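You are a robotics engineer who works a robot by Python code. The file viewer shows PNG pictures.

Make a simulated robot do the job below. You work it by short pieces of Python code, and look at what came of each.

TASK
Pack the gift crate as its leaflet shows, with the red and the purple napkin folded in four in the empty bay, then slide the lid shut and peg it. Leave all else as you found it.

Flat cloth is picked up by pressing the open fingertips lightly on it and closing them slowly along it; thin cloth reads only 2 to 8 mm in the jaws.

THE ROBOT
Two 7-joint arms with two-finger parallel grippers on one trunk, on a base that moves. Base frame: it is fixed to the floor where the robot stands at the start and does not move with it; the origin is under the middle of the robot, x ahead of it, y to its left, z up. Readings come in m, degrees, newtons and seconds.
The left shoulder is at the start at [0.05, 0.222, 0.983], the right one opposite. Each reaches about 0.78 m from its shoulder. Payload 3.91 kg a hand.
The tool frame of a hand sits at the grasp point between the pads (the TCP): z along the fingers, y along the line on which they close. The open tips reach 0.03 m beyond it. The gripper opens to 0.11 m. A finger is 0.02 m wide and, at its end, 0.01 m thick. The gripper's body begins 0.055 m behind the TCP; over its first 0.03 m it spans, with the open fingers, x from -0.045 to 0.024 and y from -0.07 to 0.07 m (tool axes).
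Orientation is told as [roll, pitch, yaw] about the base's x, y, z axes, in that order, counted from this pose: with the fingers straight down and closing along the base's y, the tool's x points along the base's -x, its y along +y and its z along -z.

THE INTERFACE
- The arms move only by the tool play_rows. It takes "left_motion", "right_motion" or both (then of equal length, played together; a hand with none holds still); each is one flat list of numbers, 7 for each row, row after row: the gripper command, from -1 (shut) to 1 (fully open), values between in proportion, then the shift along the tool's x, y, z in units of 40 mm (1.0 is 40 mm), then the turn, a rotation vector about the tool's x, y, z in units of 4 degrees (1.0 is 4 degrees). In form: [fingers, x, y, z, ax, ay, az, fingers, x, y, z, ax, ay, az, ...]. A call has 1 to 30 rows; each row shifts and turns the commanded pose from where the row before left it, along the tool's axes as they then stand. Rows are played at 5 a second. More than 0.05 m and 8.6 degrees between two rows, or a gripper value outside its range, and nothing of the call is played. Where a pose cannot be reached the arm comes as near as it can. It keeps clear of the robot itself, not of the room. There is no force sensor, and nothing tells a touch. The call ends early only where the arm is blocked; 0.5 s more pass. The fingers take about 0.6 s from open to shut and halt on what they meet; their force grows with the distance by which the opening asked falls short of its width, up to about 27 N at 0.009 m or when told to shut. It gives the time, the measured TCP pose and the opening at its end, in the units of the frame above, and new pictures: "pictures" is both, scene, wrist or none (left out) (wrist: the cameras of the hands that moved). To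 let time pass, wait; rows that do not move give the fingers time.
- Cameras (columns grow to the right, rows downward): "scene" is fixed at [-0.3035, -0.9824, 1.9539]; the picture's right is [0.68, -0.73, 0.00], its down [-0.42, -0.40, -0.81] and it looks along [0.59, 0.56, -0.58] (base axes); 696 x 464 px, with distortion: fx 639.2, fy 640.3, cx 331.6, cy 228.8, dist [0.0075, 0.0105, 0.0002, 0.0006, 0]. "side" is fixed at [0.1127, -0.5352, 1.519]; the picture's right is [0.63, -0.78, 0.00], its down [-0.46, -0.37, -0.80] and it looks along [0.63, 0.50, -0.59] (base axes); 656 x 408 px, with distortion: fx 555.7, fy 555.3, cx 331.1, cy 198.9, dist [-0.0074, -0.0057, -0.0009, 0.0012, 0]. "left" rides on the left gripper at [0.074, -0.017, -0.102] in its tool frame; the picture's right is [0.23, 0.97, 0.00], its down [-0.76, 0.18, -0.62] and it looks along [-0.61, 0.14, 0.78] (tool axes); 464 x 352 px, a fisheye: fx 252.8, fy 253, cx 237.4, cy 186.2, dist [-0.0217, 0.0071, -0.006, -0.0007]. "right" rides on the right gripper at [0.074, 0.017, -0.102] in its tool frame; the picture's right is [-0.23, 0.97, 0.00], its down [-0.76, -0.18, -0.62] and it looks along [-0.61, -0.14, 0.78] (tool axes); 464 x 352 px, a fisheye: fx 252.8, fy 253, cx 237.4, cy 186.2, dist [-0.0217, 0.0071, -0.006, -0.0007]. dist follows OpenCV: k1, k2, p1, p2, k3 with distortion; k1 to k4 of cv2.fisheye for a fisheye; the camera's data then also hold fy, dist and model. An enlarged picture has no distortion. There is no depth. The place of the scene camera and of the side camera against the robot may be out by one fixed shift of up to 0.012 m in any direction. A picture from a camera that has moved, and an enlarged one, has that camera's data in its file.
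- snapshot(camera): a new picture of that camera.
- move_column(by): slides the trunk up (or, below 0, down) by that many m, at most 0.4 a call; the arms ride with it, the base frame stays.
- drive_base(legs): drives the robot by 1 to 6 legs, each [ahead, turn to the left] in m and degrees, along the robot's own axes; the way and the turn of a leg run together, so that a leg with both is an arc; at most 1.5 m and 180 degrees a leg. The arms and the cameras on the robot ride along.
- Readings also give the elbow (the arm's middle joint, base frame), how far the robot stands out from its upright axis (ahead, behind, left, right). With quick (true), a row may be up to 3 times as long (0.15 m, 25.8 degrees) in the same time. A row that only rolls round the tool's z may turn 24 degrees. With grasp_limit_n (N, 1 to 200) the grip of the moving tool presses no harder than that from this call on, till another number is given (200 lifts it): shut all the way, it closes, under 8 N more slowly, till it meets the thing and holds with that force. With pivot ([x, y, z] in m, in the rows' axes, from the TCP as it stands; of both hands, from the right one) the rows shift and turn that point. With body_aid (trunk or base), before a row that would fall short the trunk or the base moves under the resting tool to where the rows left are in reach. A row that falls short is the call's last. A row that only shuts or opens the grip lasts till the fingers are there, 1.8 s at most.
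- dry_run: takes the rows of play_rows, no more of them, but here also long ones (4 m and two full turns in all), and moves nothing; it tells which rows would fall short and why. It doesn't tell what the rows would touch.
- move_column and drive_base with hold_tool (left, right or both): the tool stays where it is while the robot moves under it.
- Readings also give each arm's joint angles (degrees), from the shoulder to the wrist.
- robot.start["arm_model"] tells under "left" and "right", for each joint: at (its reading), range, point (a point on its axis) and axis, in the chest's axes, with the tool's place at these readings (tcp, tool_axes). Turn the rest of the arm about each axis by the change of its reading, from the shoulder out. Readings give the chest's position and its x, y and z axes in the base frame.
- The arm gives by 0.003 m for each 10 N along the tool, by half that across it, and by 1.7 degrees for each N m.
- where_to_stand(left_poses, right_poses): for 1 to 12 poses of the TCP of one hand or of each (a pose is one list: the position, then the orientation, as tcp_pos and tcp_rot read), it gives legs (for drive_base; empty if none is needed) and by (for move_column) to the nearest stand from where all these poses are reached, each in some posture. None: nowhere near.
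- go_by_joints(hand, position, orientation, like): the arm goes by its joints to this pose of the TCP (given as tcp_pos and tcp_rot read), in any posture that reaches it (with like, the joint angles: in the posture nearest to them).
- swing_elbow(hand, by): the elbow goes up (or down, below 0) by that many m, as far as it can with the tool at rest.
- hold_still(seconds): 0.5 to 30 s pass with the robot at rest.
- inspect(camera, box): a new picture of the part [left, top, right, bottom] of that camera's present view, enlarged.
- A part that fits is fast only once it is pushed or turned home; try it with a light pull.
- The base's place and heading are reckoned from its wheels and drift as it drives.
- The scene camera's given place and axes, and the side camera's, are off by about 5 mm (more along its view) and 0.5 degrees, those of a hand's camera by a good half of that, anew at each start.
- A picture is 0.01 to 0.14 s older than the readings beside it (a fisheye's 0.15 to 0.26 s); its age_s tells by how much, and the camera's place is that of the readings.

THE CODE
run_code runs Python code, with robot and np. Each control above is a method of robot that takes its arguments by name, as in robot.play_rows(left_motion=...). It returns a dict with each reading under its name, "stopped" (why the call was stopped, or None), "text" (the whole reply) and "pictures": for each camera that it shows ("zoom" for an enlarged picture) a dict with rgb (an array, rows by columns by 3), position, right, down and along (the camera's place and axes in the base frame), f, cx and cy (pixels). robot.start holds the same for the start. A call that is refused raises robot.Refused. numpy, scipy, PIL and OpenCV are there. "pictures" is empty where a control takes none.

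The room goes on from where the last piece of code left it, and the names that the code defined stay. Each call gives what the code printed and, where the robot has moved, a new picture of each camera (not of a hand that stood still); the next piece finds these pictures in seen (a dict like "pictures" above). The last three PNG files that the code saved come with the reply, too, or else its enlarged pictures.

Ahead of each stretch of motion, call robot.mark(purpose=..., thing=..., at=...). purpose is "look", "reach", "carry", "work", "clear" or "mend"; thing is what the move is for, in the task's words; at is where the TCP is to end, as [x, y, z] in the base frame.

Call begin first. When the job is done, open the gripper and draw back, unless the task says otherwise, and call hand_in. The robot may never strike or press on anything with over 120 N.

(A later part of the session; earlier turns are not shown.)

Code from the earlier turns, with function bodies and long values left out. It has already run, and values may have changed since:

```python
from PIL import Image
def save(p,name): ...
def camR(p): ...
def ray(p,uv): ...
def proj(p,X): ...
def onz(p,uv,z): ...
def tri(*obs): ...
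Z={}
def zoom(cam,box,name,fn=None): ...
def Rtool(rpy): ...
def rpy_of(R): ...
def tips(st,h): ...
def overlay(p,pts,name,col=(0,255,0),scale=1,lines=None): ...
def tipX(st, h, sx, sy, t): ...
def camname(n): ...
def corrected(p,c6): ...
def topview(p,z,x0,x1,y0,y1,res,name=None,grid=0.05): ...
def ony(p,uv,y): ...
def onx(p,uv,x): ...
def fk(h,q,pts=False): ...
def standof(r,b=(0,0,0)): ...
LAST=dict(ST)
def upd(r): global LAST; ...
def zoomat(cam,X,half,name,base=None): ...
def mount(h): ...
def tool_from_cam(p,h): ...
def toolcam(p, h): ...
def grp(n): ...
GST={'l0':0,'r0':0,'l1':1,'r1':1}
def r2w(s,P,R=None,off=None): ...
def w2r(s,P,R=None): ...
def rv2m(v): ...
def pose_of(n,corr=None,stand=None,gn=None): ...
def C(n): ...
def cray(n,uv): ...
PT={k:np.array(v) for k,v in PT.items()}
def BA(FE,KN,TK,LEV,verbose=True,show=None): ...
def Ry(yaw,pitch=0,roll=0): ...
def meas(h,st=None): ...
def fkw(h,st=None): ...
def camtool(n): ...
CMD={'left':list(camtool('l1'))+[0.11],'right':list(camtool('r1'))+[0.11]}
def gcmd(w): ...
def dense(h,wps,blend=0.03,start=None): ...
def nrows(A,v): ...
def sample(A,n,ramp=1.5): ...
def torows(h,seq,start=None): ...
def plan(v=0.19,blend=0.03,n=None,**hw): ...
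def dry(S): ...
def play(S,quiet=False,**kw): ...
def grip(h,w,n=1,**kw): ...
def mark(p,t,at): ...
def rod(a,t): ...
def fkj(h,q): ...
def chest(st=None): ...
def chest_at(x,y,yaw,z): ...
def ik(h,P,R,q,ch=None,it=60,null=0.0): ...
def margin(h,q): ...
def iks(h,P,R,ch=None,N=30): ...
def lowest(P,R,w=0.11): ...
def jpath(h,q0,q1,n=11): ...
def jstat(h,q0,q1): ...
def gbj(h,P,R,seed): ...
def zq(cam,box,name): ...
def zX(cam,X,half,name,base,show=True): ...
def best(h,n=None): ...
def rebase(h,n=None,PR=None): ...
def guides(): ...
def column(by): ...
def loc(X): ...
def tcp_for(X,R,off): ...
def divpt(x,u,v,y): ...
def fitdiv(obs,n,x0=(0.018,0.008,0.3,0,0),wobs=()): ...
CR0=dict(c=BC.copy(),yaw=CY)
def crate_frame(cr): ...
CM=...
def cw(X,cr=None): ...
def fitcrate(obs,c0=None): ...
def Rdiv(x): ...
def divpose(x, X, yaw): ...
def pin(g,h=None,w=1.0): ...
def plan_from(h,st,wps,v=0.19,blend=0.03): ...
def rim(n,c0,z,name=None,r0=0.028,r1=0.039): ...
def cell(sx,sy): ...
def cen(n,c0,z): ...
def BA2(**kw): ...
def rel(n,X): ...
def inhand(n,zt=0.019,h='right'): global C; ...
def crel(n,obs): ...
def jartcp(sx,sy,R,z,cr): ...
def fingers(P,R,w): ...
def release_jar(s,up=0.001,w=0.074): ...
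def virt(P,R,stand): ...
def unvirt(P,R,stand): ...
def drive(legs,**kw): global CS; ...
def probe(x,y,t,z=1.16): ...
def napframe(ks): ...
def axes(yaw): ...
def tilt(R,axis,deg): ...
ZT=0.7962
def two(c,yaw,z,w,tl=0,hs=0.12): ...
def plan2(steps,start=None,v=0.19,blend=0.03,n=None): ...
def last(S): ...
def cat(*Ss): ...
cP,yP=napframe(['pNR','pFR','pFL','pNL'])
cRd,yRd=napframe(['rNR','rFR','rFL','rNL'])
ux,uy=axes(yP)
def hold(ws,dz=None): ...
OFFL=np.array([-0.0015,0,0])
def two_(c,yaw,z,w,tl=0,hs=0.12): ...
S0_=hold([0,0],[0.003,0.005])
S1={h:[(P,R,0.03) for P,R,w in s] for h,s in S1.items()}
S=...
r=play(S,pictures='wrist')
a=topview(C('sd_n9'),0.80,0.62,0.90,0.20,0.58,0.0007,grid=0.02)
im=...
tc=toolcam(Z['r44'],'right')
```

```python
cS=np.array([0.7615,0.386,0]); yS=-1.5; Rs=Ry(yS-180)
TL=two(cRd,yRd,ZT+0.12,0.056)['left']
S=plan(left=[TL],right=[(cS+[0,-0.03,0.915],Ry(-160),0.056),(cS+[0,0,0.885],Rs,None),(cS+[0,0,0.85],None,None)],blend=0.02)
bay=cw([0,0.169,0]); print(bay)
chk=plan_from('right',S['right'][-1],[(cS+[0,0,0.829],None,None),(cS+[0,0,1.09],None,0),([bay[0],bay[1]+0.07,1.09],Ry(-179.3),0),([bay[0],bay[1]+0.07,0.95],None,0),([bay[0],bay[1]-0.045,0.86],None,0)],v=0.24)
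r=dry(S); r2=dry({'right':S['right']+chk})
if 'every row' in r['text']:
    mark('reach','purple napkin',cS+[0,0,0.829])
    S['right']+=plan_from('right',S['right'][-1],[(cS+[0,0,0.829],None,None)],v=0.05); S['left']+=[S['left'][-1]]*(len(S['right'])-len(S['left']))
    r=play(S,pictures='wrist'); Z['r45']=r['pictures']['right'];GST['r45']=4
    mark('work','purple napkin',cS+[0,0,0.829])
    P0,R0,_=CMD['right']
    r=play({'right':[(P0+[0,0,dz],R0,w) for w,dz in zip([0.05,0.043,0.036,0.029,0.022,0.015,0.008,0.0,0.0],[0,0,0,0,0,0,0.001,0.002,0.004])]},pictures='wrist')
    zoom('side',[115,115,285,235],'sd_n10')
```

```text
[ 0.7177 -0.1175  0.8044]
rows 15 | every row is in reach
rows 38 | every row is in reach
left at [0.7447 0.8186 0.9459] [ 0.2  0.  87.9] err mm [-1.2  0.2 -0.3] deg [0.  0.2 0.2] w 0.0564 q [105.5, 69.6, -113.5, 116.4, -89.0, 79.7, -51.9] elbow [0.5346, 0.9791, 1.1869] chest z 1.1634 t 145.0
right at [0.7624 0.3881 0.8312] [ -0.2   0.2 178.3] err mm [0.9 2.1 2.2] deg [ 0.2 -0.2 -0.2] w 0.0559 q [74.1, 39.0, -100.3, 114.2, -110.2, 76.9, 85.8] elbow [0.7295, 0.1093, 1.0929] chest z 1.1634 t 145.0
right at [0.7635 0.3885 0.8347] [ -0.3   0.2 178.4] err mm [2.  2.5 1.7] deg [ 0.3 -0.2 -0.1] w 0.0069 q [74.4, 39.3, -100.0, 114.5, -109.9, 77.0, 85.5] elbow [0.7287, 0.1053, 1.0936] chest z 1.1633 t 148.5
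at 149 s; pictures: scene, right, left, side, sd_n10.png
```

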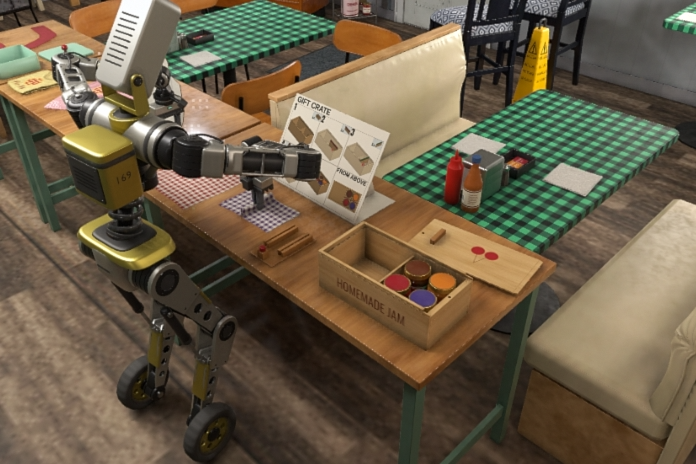

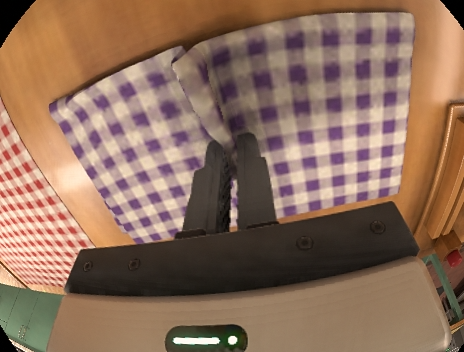

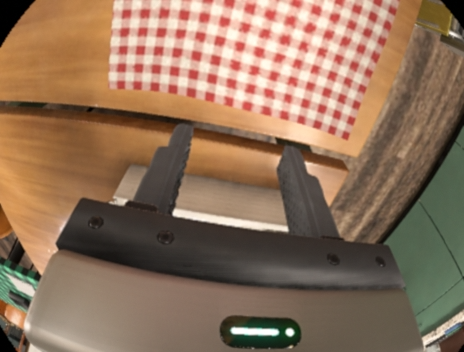

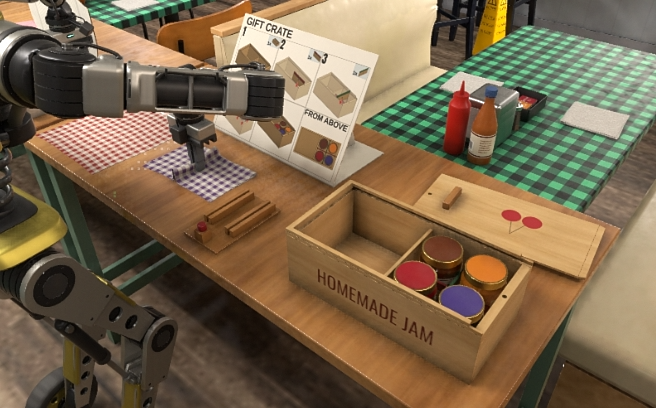

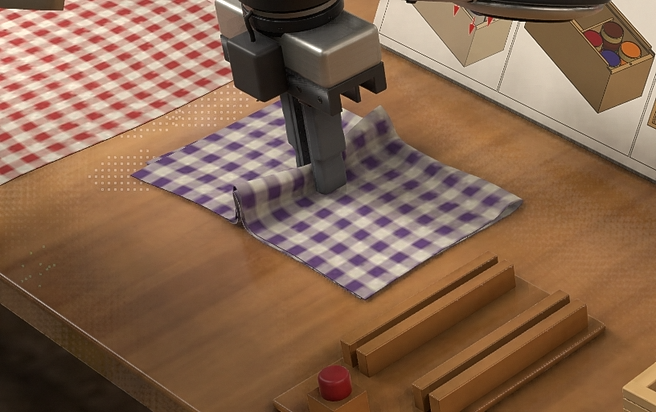

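```python
mark('carry','purple napkin',[bay[0],bay[1]-0.04,0.86])
S=plan(right=[(cS+[0,0,0.985],None,0)],v=0.10)
r=play(S,pictures='wrist')
zoom('side',[115,85,285,235],'sd_n11'); zoom('scene',[200,140,320,240],'sc_n11')
```

```text
right at [0.7624 0.3858 0.9874] [ -0.3   0.2 178.4] err mm [ 0.9 -0.2  2.4] deg [ 0.3 -0.2 -0.1] w 0.0069 q [90.3, 41.9, -87.7, 121.5, -88.7, 91.7, 86.5] elbow [0.7283, 0.0918, 1.1658] chest z 1.1641 t 151.0
at 151 s; pictures: scene, right, side, sd_n11.png, sc_n11.png
```

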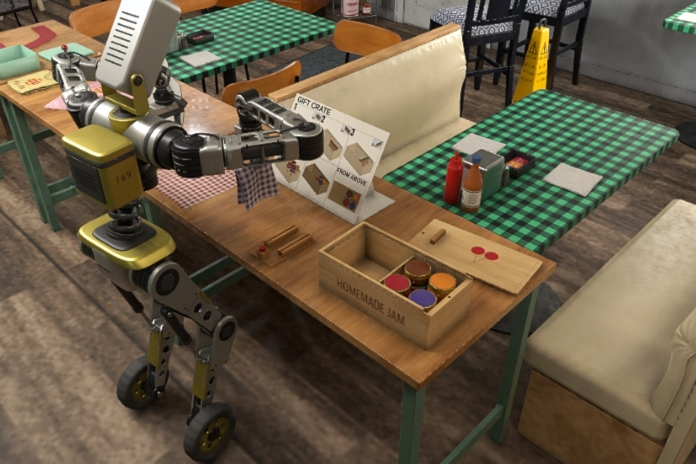

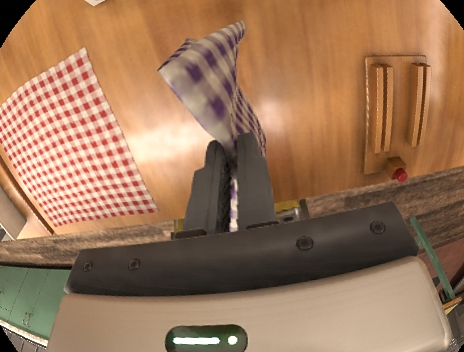

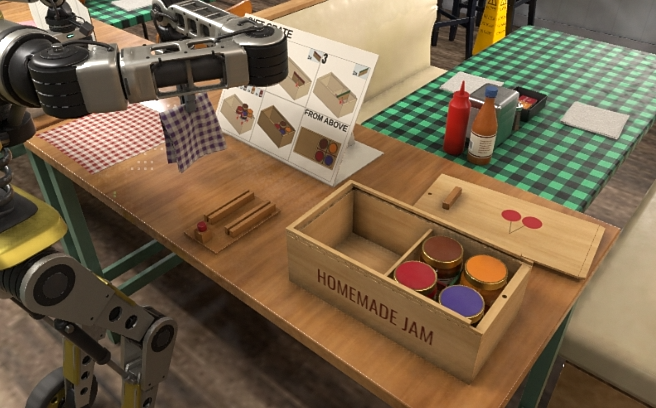

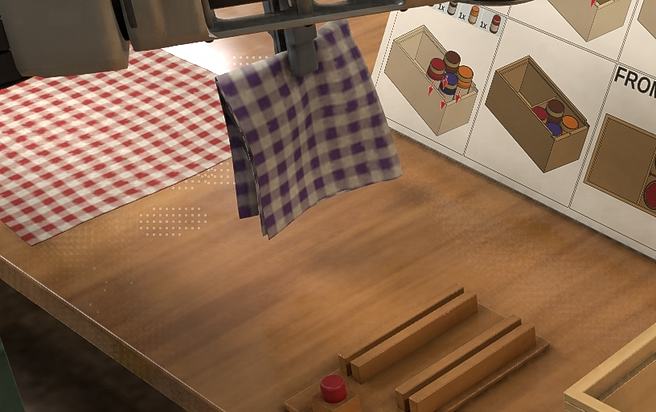

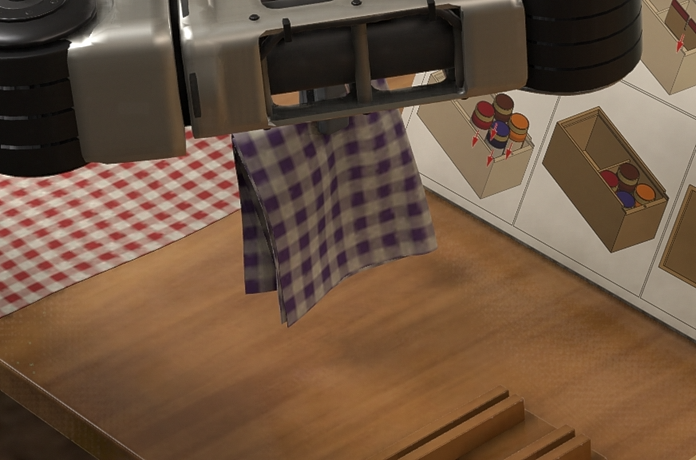

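```python
Z['r46']=seen['right'];GST['r46']=4; pin('r46',w=0.5); P=CMD['right'][0]
for nm,obs in dict(nb_m=[('sd_n11',(268,238)),('sc_n11',(288,326))],fb_m=[('sd_n11',(401,175)),('sc_n11',(436,252)),('r46',(243,23))],nb_p=[('sd_n11',(240,218)),('sc_n11',(246,293))],ft=[('sd_n11',(343,19)),('r46',(159,70))]).items():
    X,e=tri(*[(C(n),uv) for n,uv in obs]); print(nm,X-P,e,onz(C(obs[0][0]),obs[0][1],0.842)-P)
print('near top',ony(C('sd_n11'),(217,77),P[1])-P)
# crate from the fixed side camera
c=C('sd_4'); zoom('side',[275,170,445,290],'sd_cr4')
```

```text
pin r46 [ 0.3 -0.7 -0.7]
nb_m [-0.1113 -0.0845 -0.0982] [0.0004, 0.0004] [-0.0723 -0.0249 -0.143 ]
fb_m [ 0.0694 -0.0248 -0.1527] [0.0007, 0.0007, 0.0] [ 0.0602 -0.0368 -0.143 ]
nb_p [-0.0549  0.0356 -0.1557] [0.0014, 0.0014] [-0.0676  0.0163 -0.143 ]
ft [ 0.064   0.0196 -0.0159] [0.0026, 0.0026] [ 0.2307  0.2324 -0.143 ]
near top [-0.0724  0.     -0.0072]
at 153 s; pictures: sd_cr4.png
```

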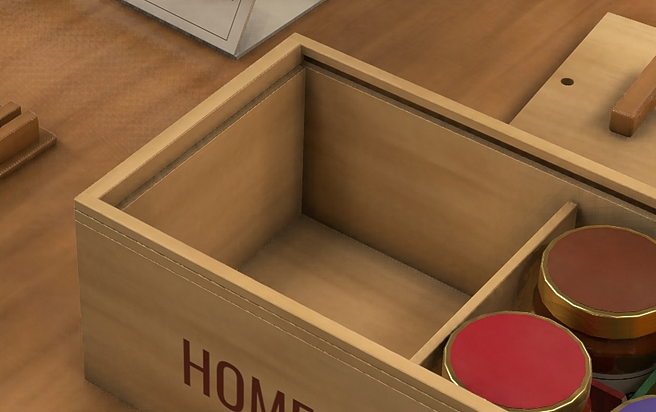

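```python
CM['crNLt']=np.array([-0.0915,0.2665,0.1141]); CM['crFLt']=np.array([0.0915,0.2665,0.1141])
print([onz(C('sd_cr4'),uv,z) for uv,z in(((296,33),.9185),((75,199),.9185),((571,203),.898))])
print('old',crate_frame(CR0).T@(onz(C('r1b'),(434,36),.9185)-CR0['c']),crate_frame(CR0).T@(PT['crFLt']-CR0['c']),crate_frame(CR0).T@(onz(C('r1b'),(408,59),.9185)-CR0['c']))
CRw=fitcrate([('crFLt','sd_cr4',(296,33)),('crNLt','sd_cr4',(75,199)),('midF','sd_cr4',(571,203))])
CR=dict(c=CRw['c'].copy(),yaw=0.7)
def bayp(yr,z,xr=0.002): return cw([xr,0.169+yr,0])*[1,1,0]+[0,0,z]
Rb=Ry(CR['yaw']-180)
S=plan(right=[([0.745,0.20,1.06],Rb,0),(bayp(0.13,1.095),None,0),(bayp(0.052,1.085),None,0)],v=0.16,blend=0.04)
r=dry(S)
if 'every row' in r['text']:
    r=play(S,pictures='wrist'); Z['r47']=r['pictures']['right'];GST['r47']=4; pin('r47',w=0.5)
    zoom('side',[270,120,460,290],'sd_n12')
    overlay(C('r47'),None,'ov',scale=2,lines=[(cw(a),cw(b)) for a,b in(([-.0835,.2575,.1141],[.0835,.2575,.1141]),([.0835,.2575,.1141],[.0835,-.07,.1141]),([-.0835,.2575,.1141],[-.0835,-.07,.1141]),([-.0835,.0855,.0936],[.0835,.0855,.0936]))])
```

```text
[array([ 0.8111, -0.0189,  0.9185]), array([ 0.6274, -0.0203,  0.9185]), array([ 0.8005, -0.2029,  0.898 ])]
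old [-0.0916  0.2675  0.1157] [0.0948 0.2665 0.1155] [-0.0839  0.2583  0.1157]
crate [ 0.7187 -0.2846 -0.3325] [ 1.2  1.2  0.1 -1.3 -1.3  0.2]
rows 17 | every row is in reach
right at [ 0.7154 -0.0625  1.0848] [  -0.3    0.3 -179.4] err mm [-2.6  1.1 -0.2] deg [ 0.3 -0.3 -0.1] w 0.0069 q [99.5, 101.6, -75.9, 95.0, -89.6, 113.2, -2.0] elbow [0.4648, -0.0434, 1.1627] chest z 1.162 t 156.3
pin r47 [ 0.9 -0.6 -0.2]
at 156 s; pictures: scene, right, side, sd_n12.png, ov.png
```

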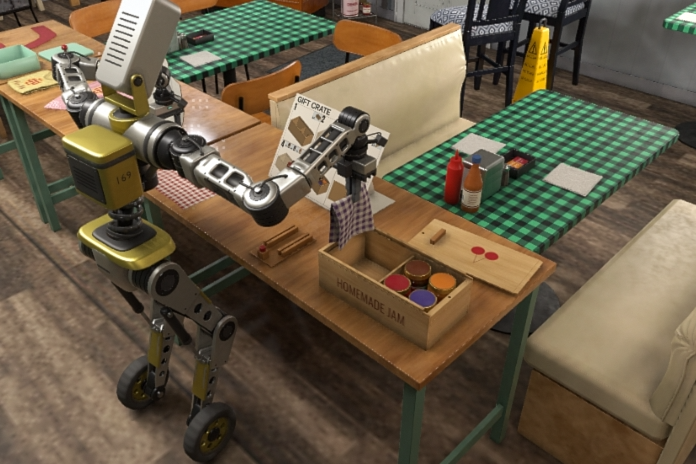

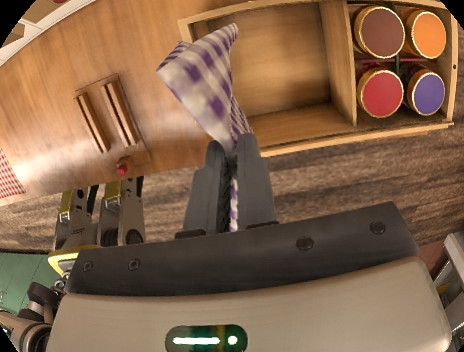

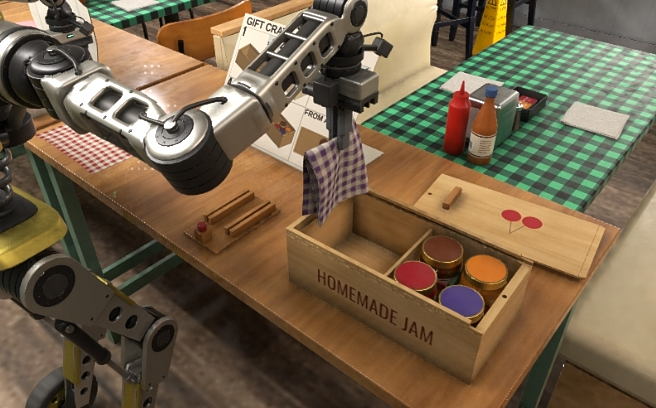

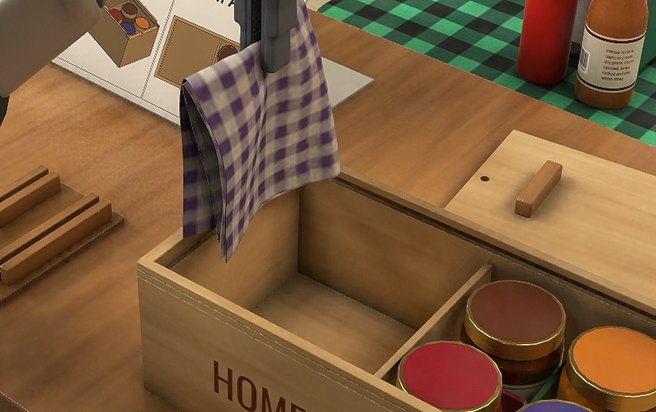

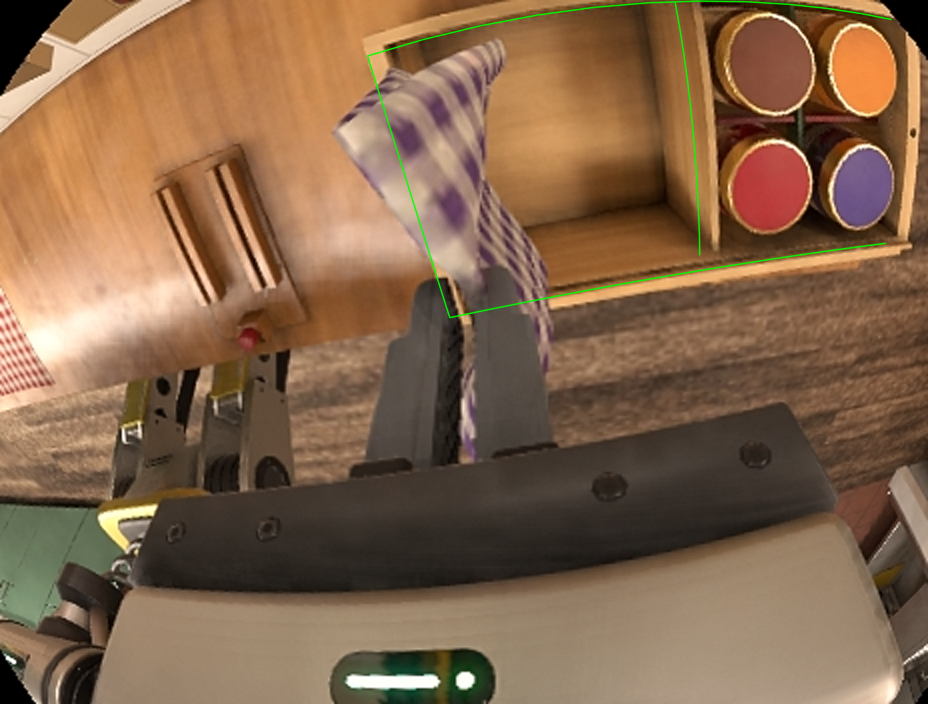

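```python
r=robot.snapshot(camera='right'); Z['r48']=r['pictures']['right'];GST['r48']=4; pin('r48',w=0.5)
zoom('right',[160,0,240,70],'r48a'); zoom('right',[320,75,400,155],'r48b'); zoom('right',[345,20,464,110],'r48c')
```

```text
pin r48 [ 1.  -0.9 -0.2]
at 158 s; pictures: r48a.png, r48b.png, r48c.png
```

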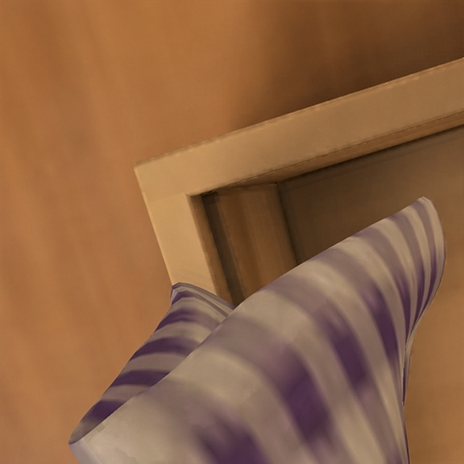

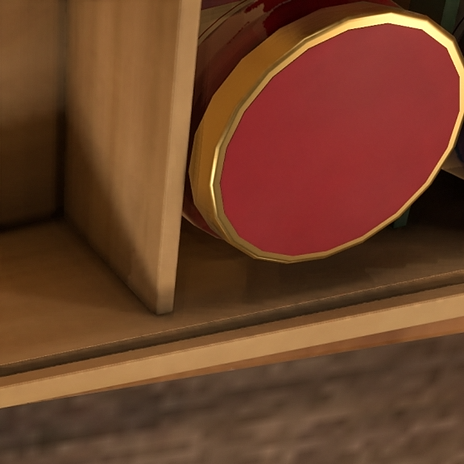

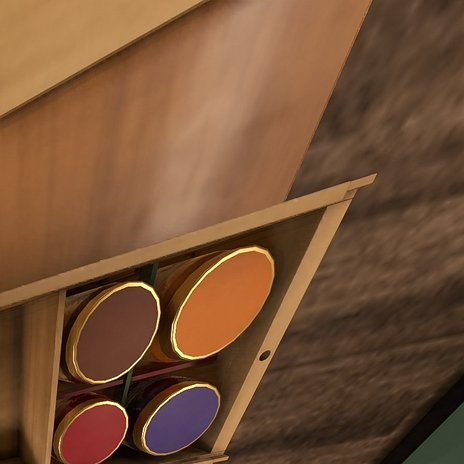

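```python
CM['FLin']=np.array([0.0835,0.2583,0.1141])
CRf=fitcrate([('crFLt','r48a',(135,165)),('FLin','r48a',(187,196)),('midN_in','r48b',(172,312)),('hole','r48c',(265,355))])
CR=dict(c=rel('r48',CRf['c'])*[1,1,0]+[0,0,0.8044],yaw=CRf['yaw']); print(CR)
Rb=Ry(CR['yaw']-180)
S=plan(right=[(bayp(0.048,1.07),Rb,0),(bayp(0.048,1.02),None,0),(bayp(0.068,0.975),None,0),(bayp(0.070,0.956),None,0)],v=0.08,blend=0.01)
r=dry(S)
if 'every row' in r['text']:
    r=play(S,pictures='wrist'); zoom('side',[270,150,440,290],'sd_n13')
```

```text
crate [ 0.7185 -0.2903  0.3241] [ 0.3  1.4  0.8  0.7 -1.7  0.8  0.5 -2.9]
{'c': array([ 0.7195, -0.2911,  0.8044]), 'yaw': np.float64(0.3241232574608797)}
rows 10 | every row is in reach
right at [ 0.7194 -0.0508  0.9541] [  -0.2    0.2 -179.5] err mm [-0.8  1.3 -1.9] deg [ 0.2 -0.2  0.2] w 0.0069 q [90.4, 105.5, -93.5, 101.0, -90.5, 86.8, 0.2] elbow [0.4459, -0.0417, 1.1591] chest z 1.1597 t 160.1
at 160 s; pictures: scene, right, side, sd_n13.png
```

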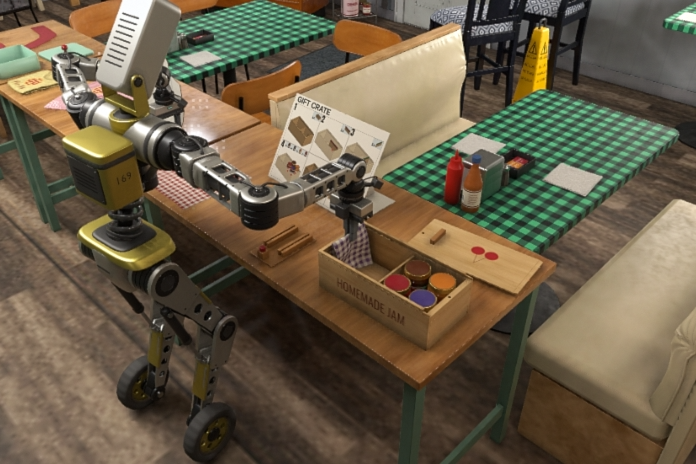

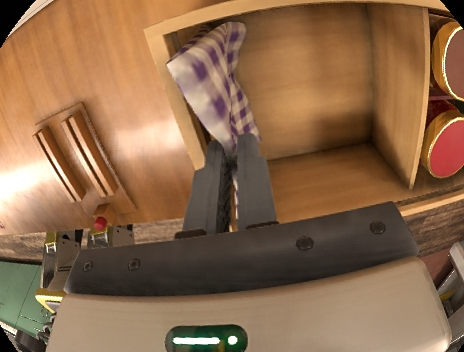

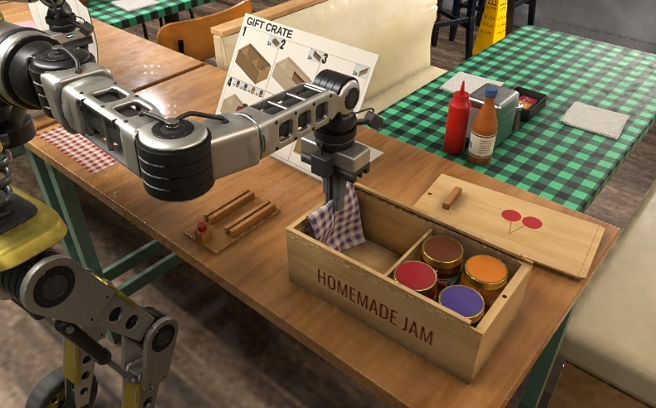

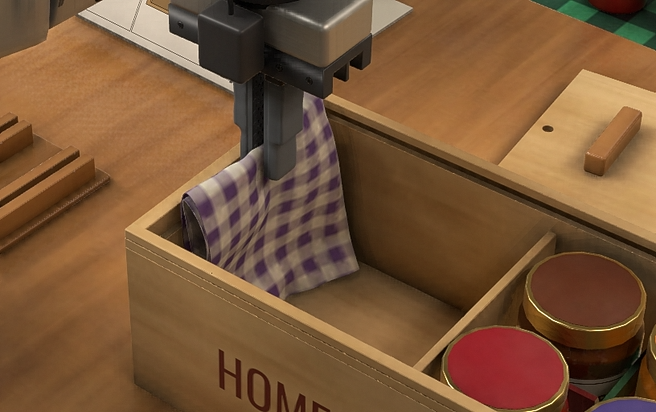

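```python
S=plan(right=[(bayp(0.04,0.945),None,0),(bayp(-0.012,0.90),None,0),(bayp(-0.057,0.860),None,0)],v=0.08,blend=0.012)
r=dry(S)
if 'every row' in r['text']:
    r=play(S,pictures='wrist'); zoom('side',[270,150,440,290],'sd_n14')
```

```text
rows 12 | every row is in reach
right at [ 0.7206 -0.1767  0.8582] [  -0.2    0.2 -179.5] err mm [-0.3  2.4 -1.8] deg [ 0.2 -0.2  0.2] w 0.0069 q [81.5, 93.5, -107.3, 63.0, -76.8, 67.3, -28.5] elbow [0.5057, -0.0407, 1.1524] chest z 1.1597 t 163.5
at 163 s; pictures: scene, right, side, sd_n14.png
```

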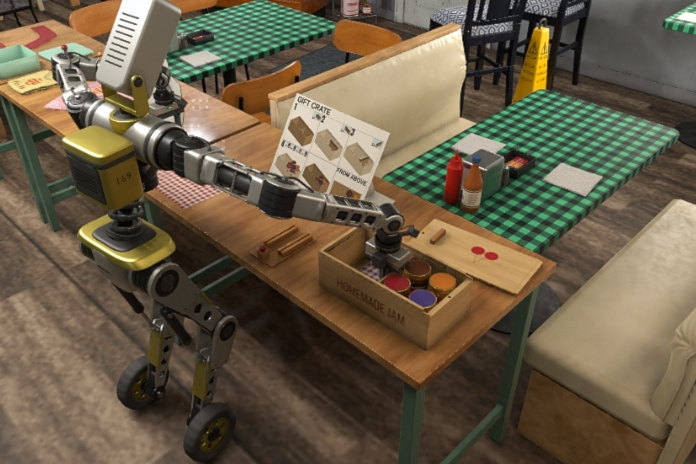

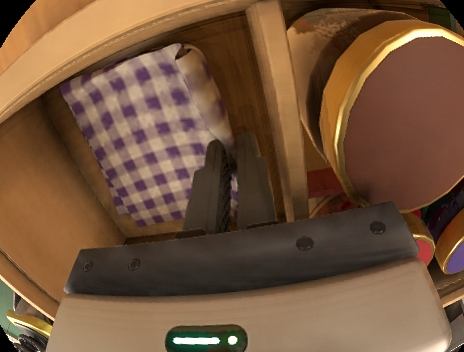

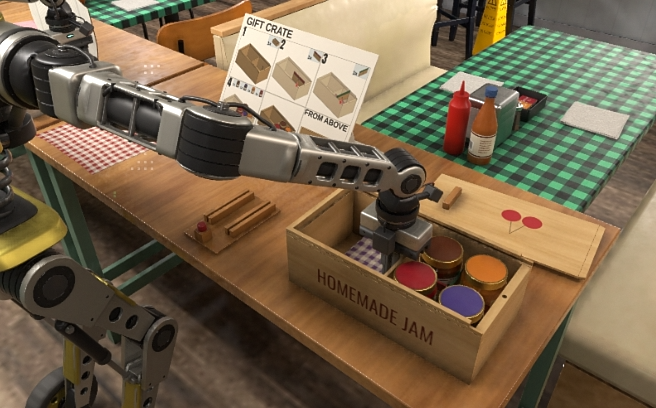

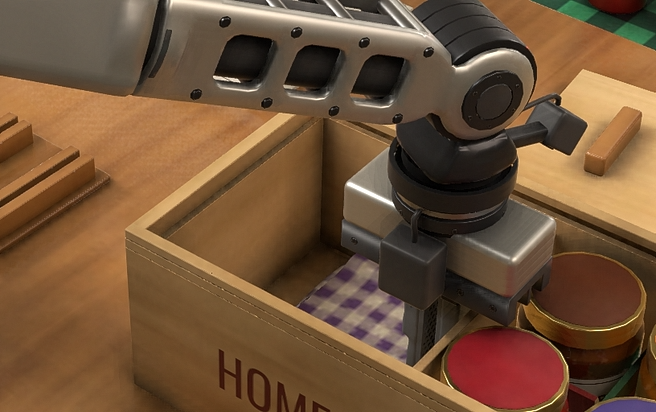

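```python
rows=[(bayp(-0.054,0.860),Rb,0.022),(bayp(-0.050,0.862),Rb,0.034),(bayp(-0.050,0.864),Rb,0.034)]
S={'right':rows+plan_from('right',rows[-1],[(bayp(-0.050,0.92),None,0.034),(bayp(0.0,0.985),None,0.056)],v=0.11,blend=0.015)}
mark('clear','purple napkin',S['right'][-1][0])
r=play(S,pictures='wrist'); zoom('side',[270,150,440,290],'sd_n15'); zoom('right',[110,0,370,200],'r49a')
```

```text
right at [ 0.7174 -0.1213  0.9819] [  -0.3    0.3 -179.9] err mm [-3.1  0.8 -3.1] deg [ 0.3 -0.3 -0.2] w 0.0563 q [96.1, 103.5, -92.7, 84.8, -91.5, 93.0, -13.4] elbow [0.4548, -0.0393, 1.1598] chest z 1.1632 t 166.3
at 166 s; pictures: scene, right, side, sd_n15.png, r49a.png
```

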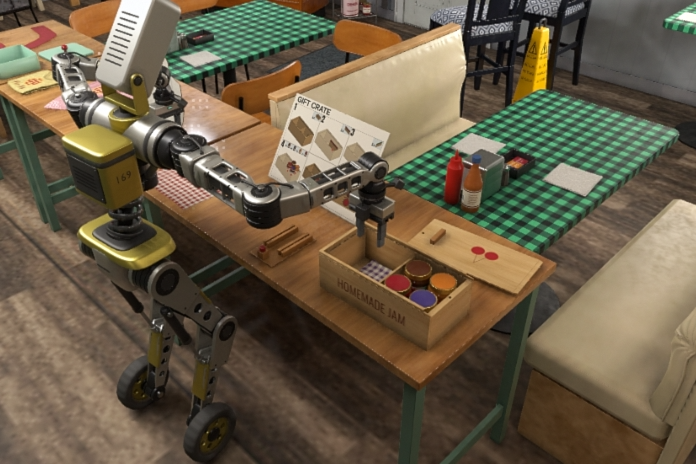

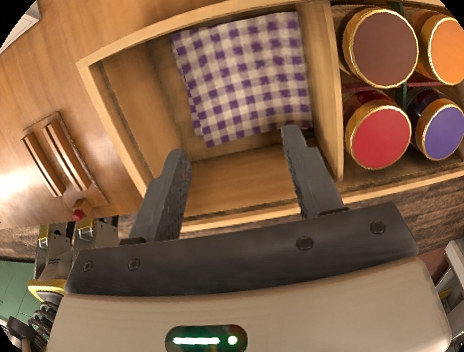

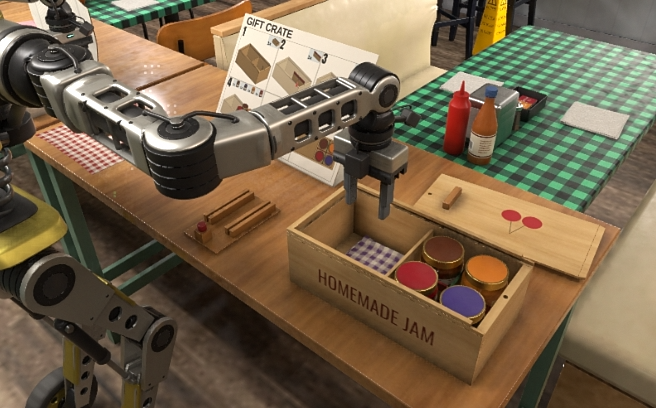

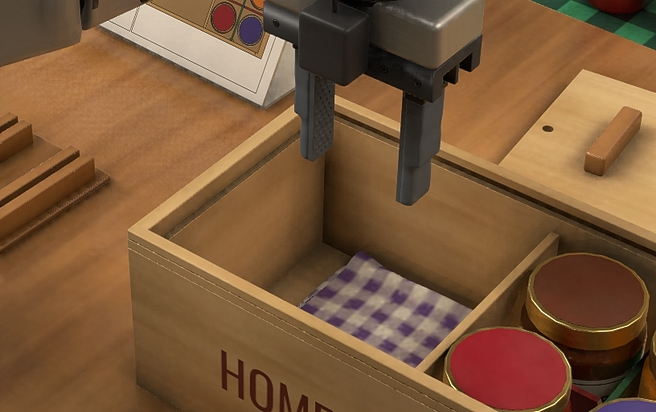

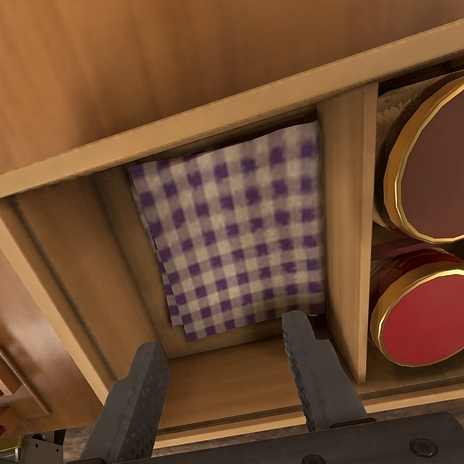

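```python
ux,uy=axes(yRd); OFFL=np.array([-0.0015,0,0])
T1=two_(cRd,yRd,ZT+0.025,0.056)
wr=[([0.735,0.10,0.99],Ry(-160),None),(T1['right'][0]+[0,-0.05,0.09],T1['right'][1],None),T1['right']]
Ar=dense('right',wr,0.04); n=nrows(Ar,0.2); Al=dense('left',[T1['left']])
A={'right':sample(Ar,n),'left':[tuple(CMD['left'])]*(n-7)+sample(Al,7)}
cL=np.array([cRd[0],0.44,0])
B=plan2([two_(cRd,yRd,ZT+0.001,0.056),two_(cRd,yRd,ZT+0.10,0),two_(cL-0.07*ux,yRd,ZT+0.14,0,20),two_(cL-0.04*ux,yRd,ZT+0.10,0,20),two_(cL+0.075*ux,yRd,ZT+0.012,0,20)],start=last(A),blend=0.01)
r=dry(A); r2=dry(cat(A,B))
if 'every row' in r['text'] and 'every row' in r2['text']:
    mark('reach','red napkin',T1['right'][0]-[0,0,0.025])
    r=play(A,pictures='wrist'); Z['r50']=r['pictures']['right'];GST['r50']=4; Z['l50']=r['pictures']['left'];GST['l50']=4; pin('r50',w=0.5); pin('l50',w=0.5)
    im=[topview(C(n),0.799,0.56,0.92,y0,y0+0.2,0.0005,grid=0.02) for n,y0 in(('l50',0.70),('r50',0.50))]
    Image.fromarray(np.hstack(im)).save('top.png'); print(T1['left'][0],T1['right'][0])
```

```text
rows 21 | every row is in reach
rows 38 | every row is in reach
right at [0.7366 0.5793 0.8529] [  0.1   0.1 -92.4] err mm [0.4 0.6 1.7] deg [ 0.1 -0.1 -0.1] w 0.0563 q [79.5, 1.9, -102.0, 92.3, -101.3, 78.2, 10.2] elbow [0.7718, 0.2902, 1.1038] chest z 1.1629 t 171.0
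left at [0.7447 0.8198 0.8509] [ 0.2  0.  87.9] err mm [ 0.3  1.4 -0.3] deg [0.  0.2 0.2] w 0.0564 q [93.8, 65.4, -119.5, 111.5, -98.4, 65.4, -49.9] elbow [0.555, 0.9735, 1.164] chest z 1.1629 t 171.0
pin r50 [-0.2 -0.7 -0.9]
pin l50 [ 0.2 -0.5  0.3]
[0.7444 0.8185 0.8512] [0.7362 0.5787 0.8512]
at 171 s; pictures: scene, right, left, side, top.png
```

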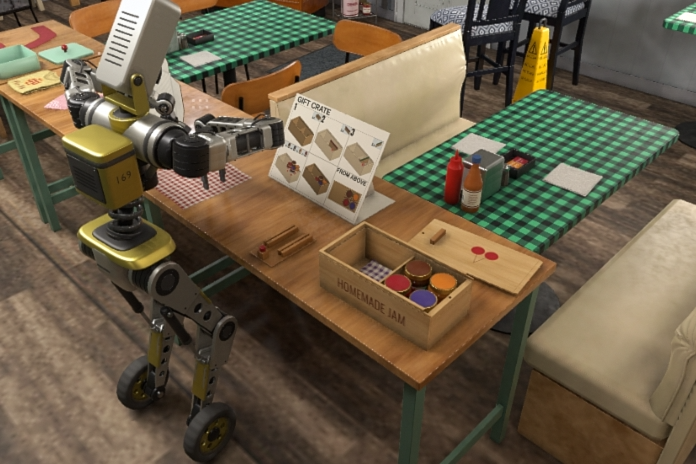

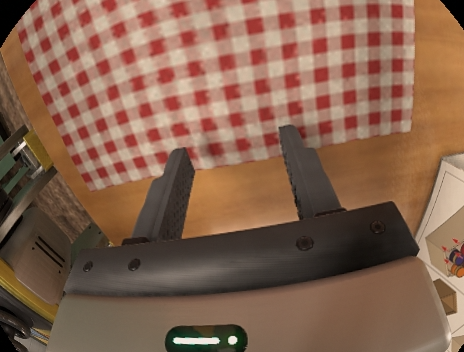

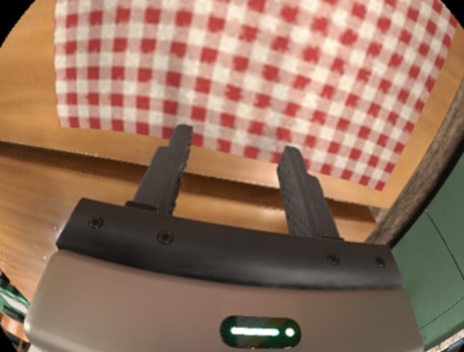

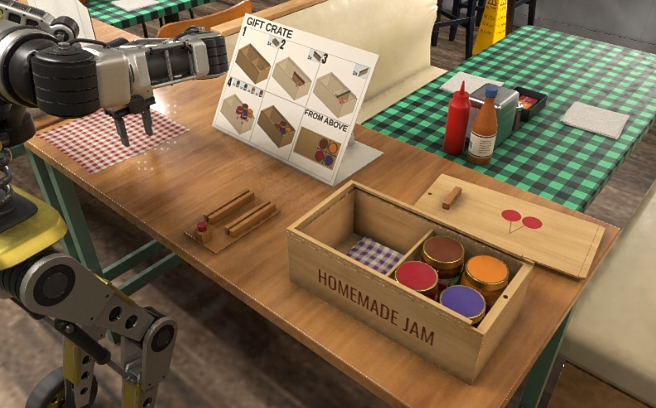

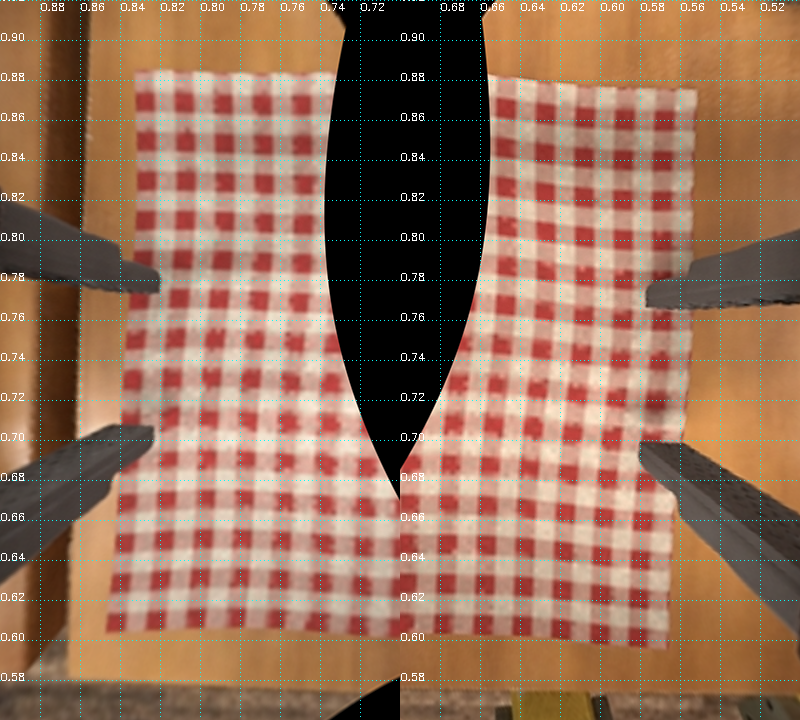

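```python
T=two_(cRd,yRd,ZT+0.0012,0.056)
r=play(plan2([T],v=0.05))
mark('work','red napkin',T['right'][0])
r=play(hold([0.05,0.043,0.036,0.029,0.022,0.015,0.008,0.0,0.0],[0,0,0,0,0,0,0.001,0.003,0.005]),pictures='wrist')
zoom('side',[25,85,215,195],'sd_n16')
if all(0.0012<LAST[h+'_grip_width']<0.006 for h in CMD):
    S=plan2([two_(cRd,yRd,ZT+0.05,0),two_(cRd-0.015*ux,yRd,ZT+0.125,0,6),two_(cRd-0.03*ux-0.05*uy,yRd,ZT+0.145,0,12),two_(cL-0.07*ux,yRd,ZT+0.14,0,20)],v=0.12,blend=0.025)
    r=dry(S)
    if 'every row' in r['text']:
        mark('work','red napkin',last(S)['right'][0]); r=play(S,pictures='wrist'); zoom('side',[75,95,265,235],'sd_n17')
```

```text
left at [0.7455 0.8185 0.83  ] [-0.1 -0.2 87.8] err mm [1.1 0.1 2.6] deg [ 0.2 -0.1  0.1] w 0.0564 q [90.9, 63.9, -119.9, 109.6, -100.3, 62.7, -49.4] elbow [0.5657, 0.9698, 1.154] chest z 1.1636 t 172.2
right at [0.7356 0.5801 0.831 ] [  0.1   0.2 -92.4] err mm [-0.6  1.4  3.6] deg [ 0.2 -0.1 -0.1] w 0.0563 q [77.2, 1.3, -103.8, 90.2, -103.3, 76.2, 9.7] elbow [0.7692, 0.2931, 1.0964] chest z 1.1636 t 172.2
left at [0.7456 0.819  0.8305] [-0.1 -0.1 87.8] err mm [ 1.2  0.6 -1.9] deg [ 0.1 -0.1  0.1] w 0.0022 q [90.9, 64.2, -119.7, 109.9, -100.4, 62.8, -49.4] elbow [0.5661, 0.9696, 1.1567] chest z 1.1642 t 176.9
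right at [0.7374 0.5815 0.8339] [  0.1   0.2 -92.4] err mm [1.2 2.8 1.5] deg [ 0.2 -0.1 -0.1] w 0.0025 q [77.6, 1.5, -103.4, 90.6, -103.0, 76.4, 9.7] elbow [0.7667, 0.2917, 1.0954] chest z 1.1642 t 176.9
rows 18 | every row is in reach
left at [0.6858 0.5618 0.9667] [19.6  0.2 87.6] err mm [ 1.  -0.6  2.3] deg [-0.2 -0.4 -0.1] w 0.0022 q [101.7, 24.0, -105.8, 113.2, -64.8, 80.1, -14.8] elbow [0.7072, 0.8236, 1.2124] chest z 1.1624 t 181.0
right at [0.6744 0.3246 0.9655] [-19.8   0.3 -92.4] err mm [-2.1  2.1  1.1] deg [ 0.3 -0.2 -0.1] w 0.0025 q [83.5, 56.6, -87.1, 130.7, -74.7, 93.0, -7.9] elbow [0.6773, 0.0355, 1.144] chest z 1.1624 t 181.0
at 181 s; pictures: scene, right, left, side, sd_n16.png, sd_n17.png
```

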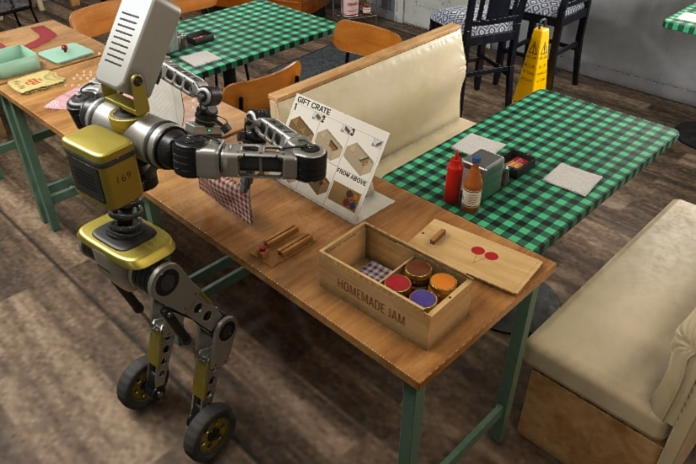

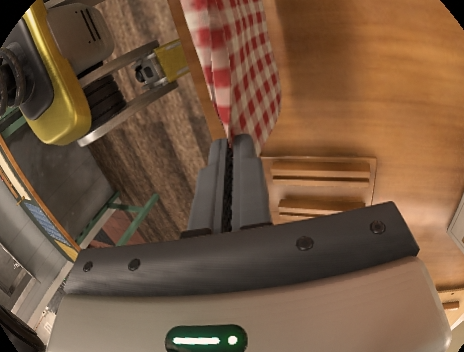

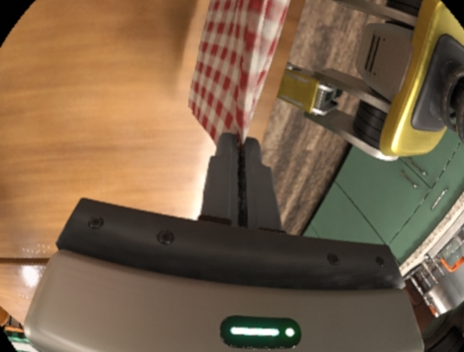

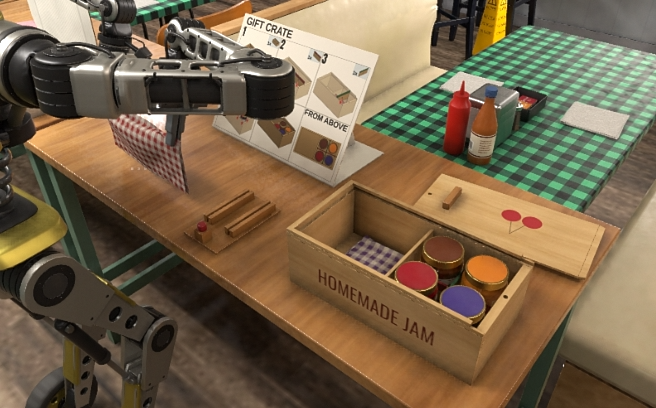

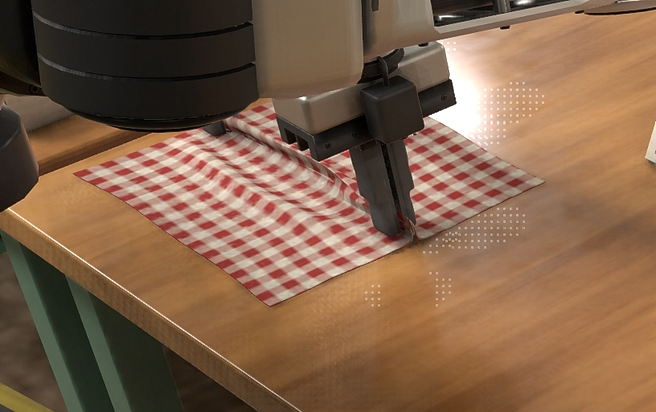

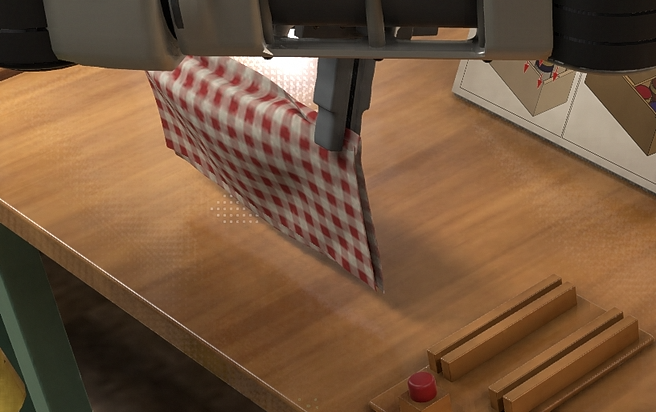

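```python
S=plan2([two_(cL-0.04*ux,yRd,ZT+0.10,0,20),two_(cL+0.02*ux,yRd,ZT+0.045,0,20),two_(cL+0.075*ux,yRd,ZT+0.013,0,20)],v=0.10,blend=0.015)
mark('work','red napkin',last(S)['right'][0]); r=play(S)
zoom('side',[75,95,275,235],'sd_n18')
mark('clear','red napkin',two_(cL+0.08*ux,yRd,ZT+0.09,0.04,10)['right'][0])
S1=plan2([two_(cL+0.076*ux,yRd,ZT+0.015,0.03,20)],n=2)
S1={h:[(P,R,0.03) for P,R,w in s] for h,s in S1.items()}
S=cat(S1,plan2([two_(cL+0.095*ux,yRd,ZT+0.045,0.035,18),two_(cL+0.085*ux,yRd,ZT+0.10,0.05,5)],start=last(S1),v=0.11,blend=0.015))
r=play(S,pictures='wrist'); Z['r51']=r['pictures']['right'];GST['r51']=4; Z['l51']=r['pictures']['left'];GST['l51']=4; pin('r51',w=0.5); pin('l51',w=0.5)
zoom('side',[75,95,275,235],'sd_n19')
a=topview(C('sd_n19'),0.80,0.62,0.90,0.25,0.63,0.0007,grid=0.02)
im=np.hstack([topview(C('l51'),0.80,0.62,0.90,0.44,0.63,0.0007,grid=0.02),topview(C('r51'),0.80,0.62,0.90,0.25,0.44,0.0007,grid=0.02)])
Image.fromarray(np.hstack([a,im])).save('top.png')
```

```text
left at [0.8303 0.5574 0.8358] [19.9 -0.2 87.6] err mm [ 0.7  0.9 -1.6] deg [ 0.2 -0.1 -0.1] w 0.0022 q [83.8, 7.4, -111.5, 64.4, -70.7, 80.9, -44.5] elbow [0.7322, 0.7455, 1.1223] chest z 1.1625 t 184.0
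right at [0.8213 0.3193 0.8391] [-19.9   0.2 -92.4] err mm [-0.1  2.7  1.7] deg [ 0.2 -0.1 -0.1] w 0.0025 q [73.6, 41.3, -93.7, 88.3, -85.6, 86.5, -36.1] elbow [0.7227, 0.0956, 1.0975] chest z 1.1625 t 184.0
left at [0.8329 0.5569 0.9259] [ 5.1 -0.1 87.7] err mm [ 0.9  0.5 -0.2] deg [0.1 0.1 0. ] w 0.0502 q [97.4, 15.9, -108.9, 86.7, -77.1, 76.2, -30.2] elbow [0.7262, 0.7886, 1.1938] chest z 1.1624 t 186.7
right at [0.8214 0.3178 0.9278] [ -4.8   0.5 -92.3] err mm [-2.4  1.3  1.7] deg [ 0.5 -0.2 -0. ] w 0.0505 q [82.7, 49.8, -89.6, 107.4, -91.5, 88.0, -24.9] elbow [0.7026, 0.0604, 1.1394] chest z 1.1624 t 186.7
pin r51 [ 1.1  0.1 -1.4]
pin l51 [-0.6 -0.6 -0.9]
at 187 s; pictures: scene, right, left, side, sd_n18.png, sd_n19.png, top.png
```

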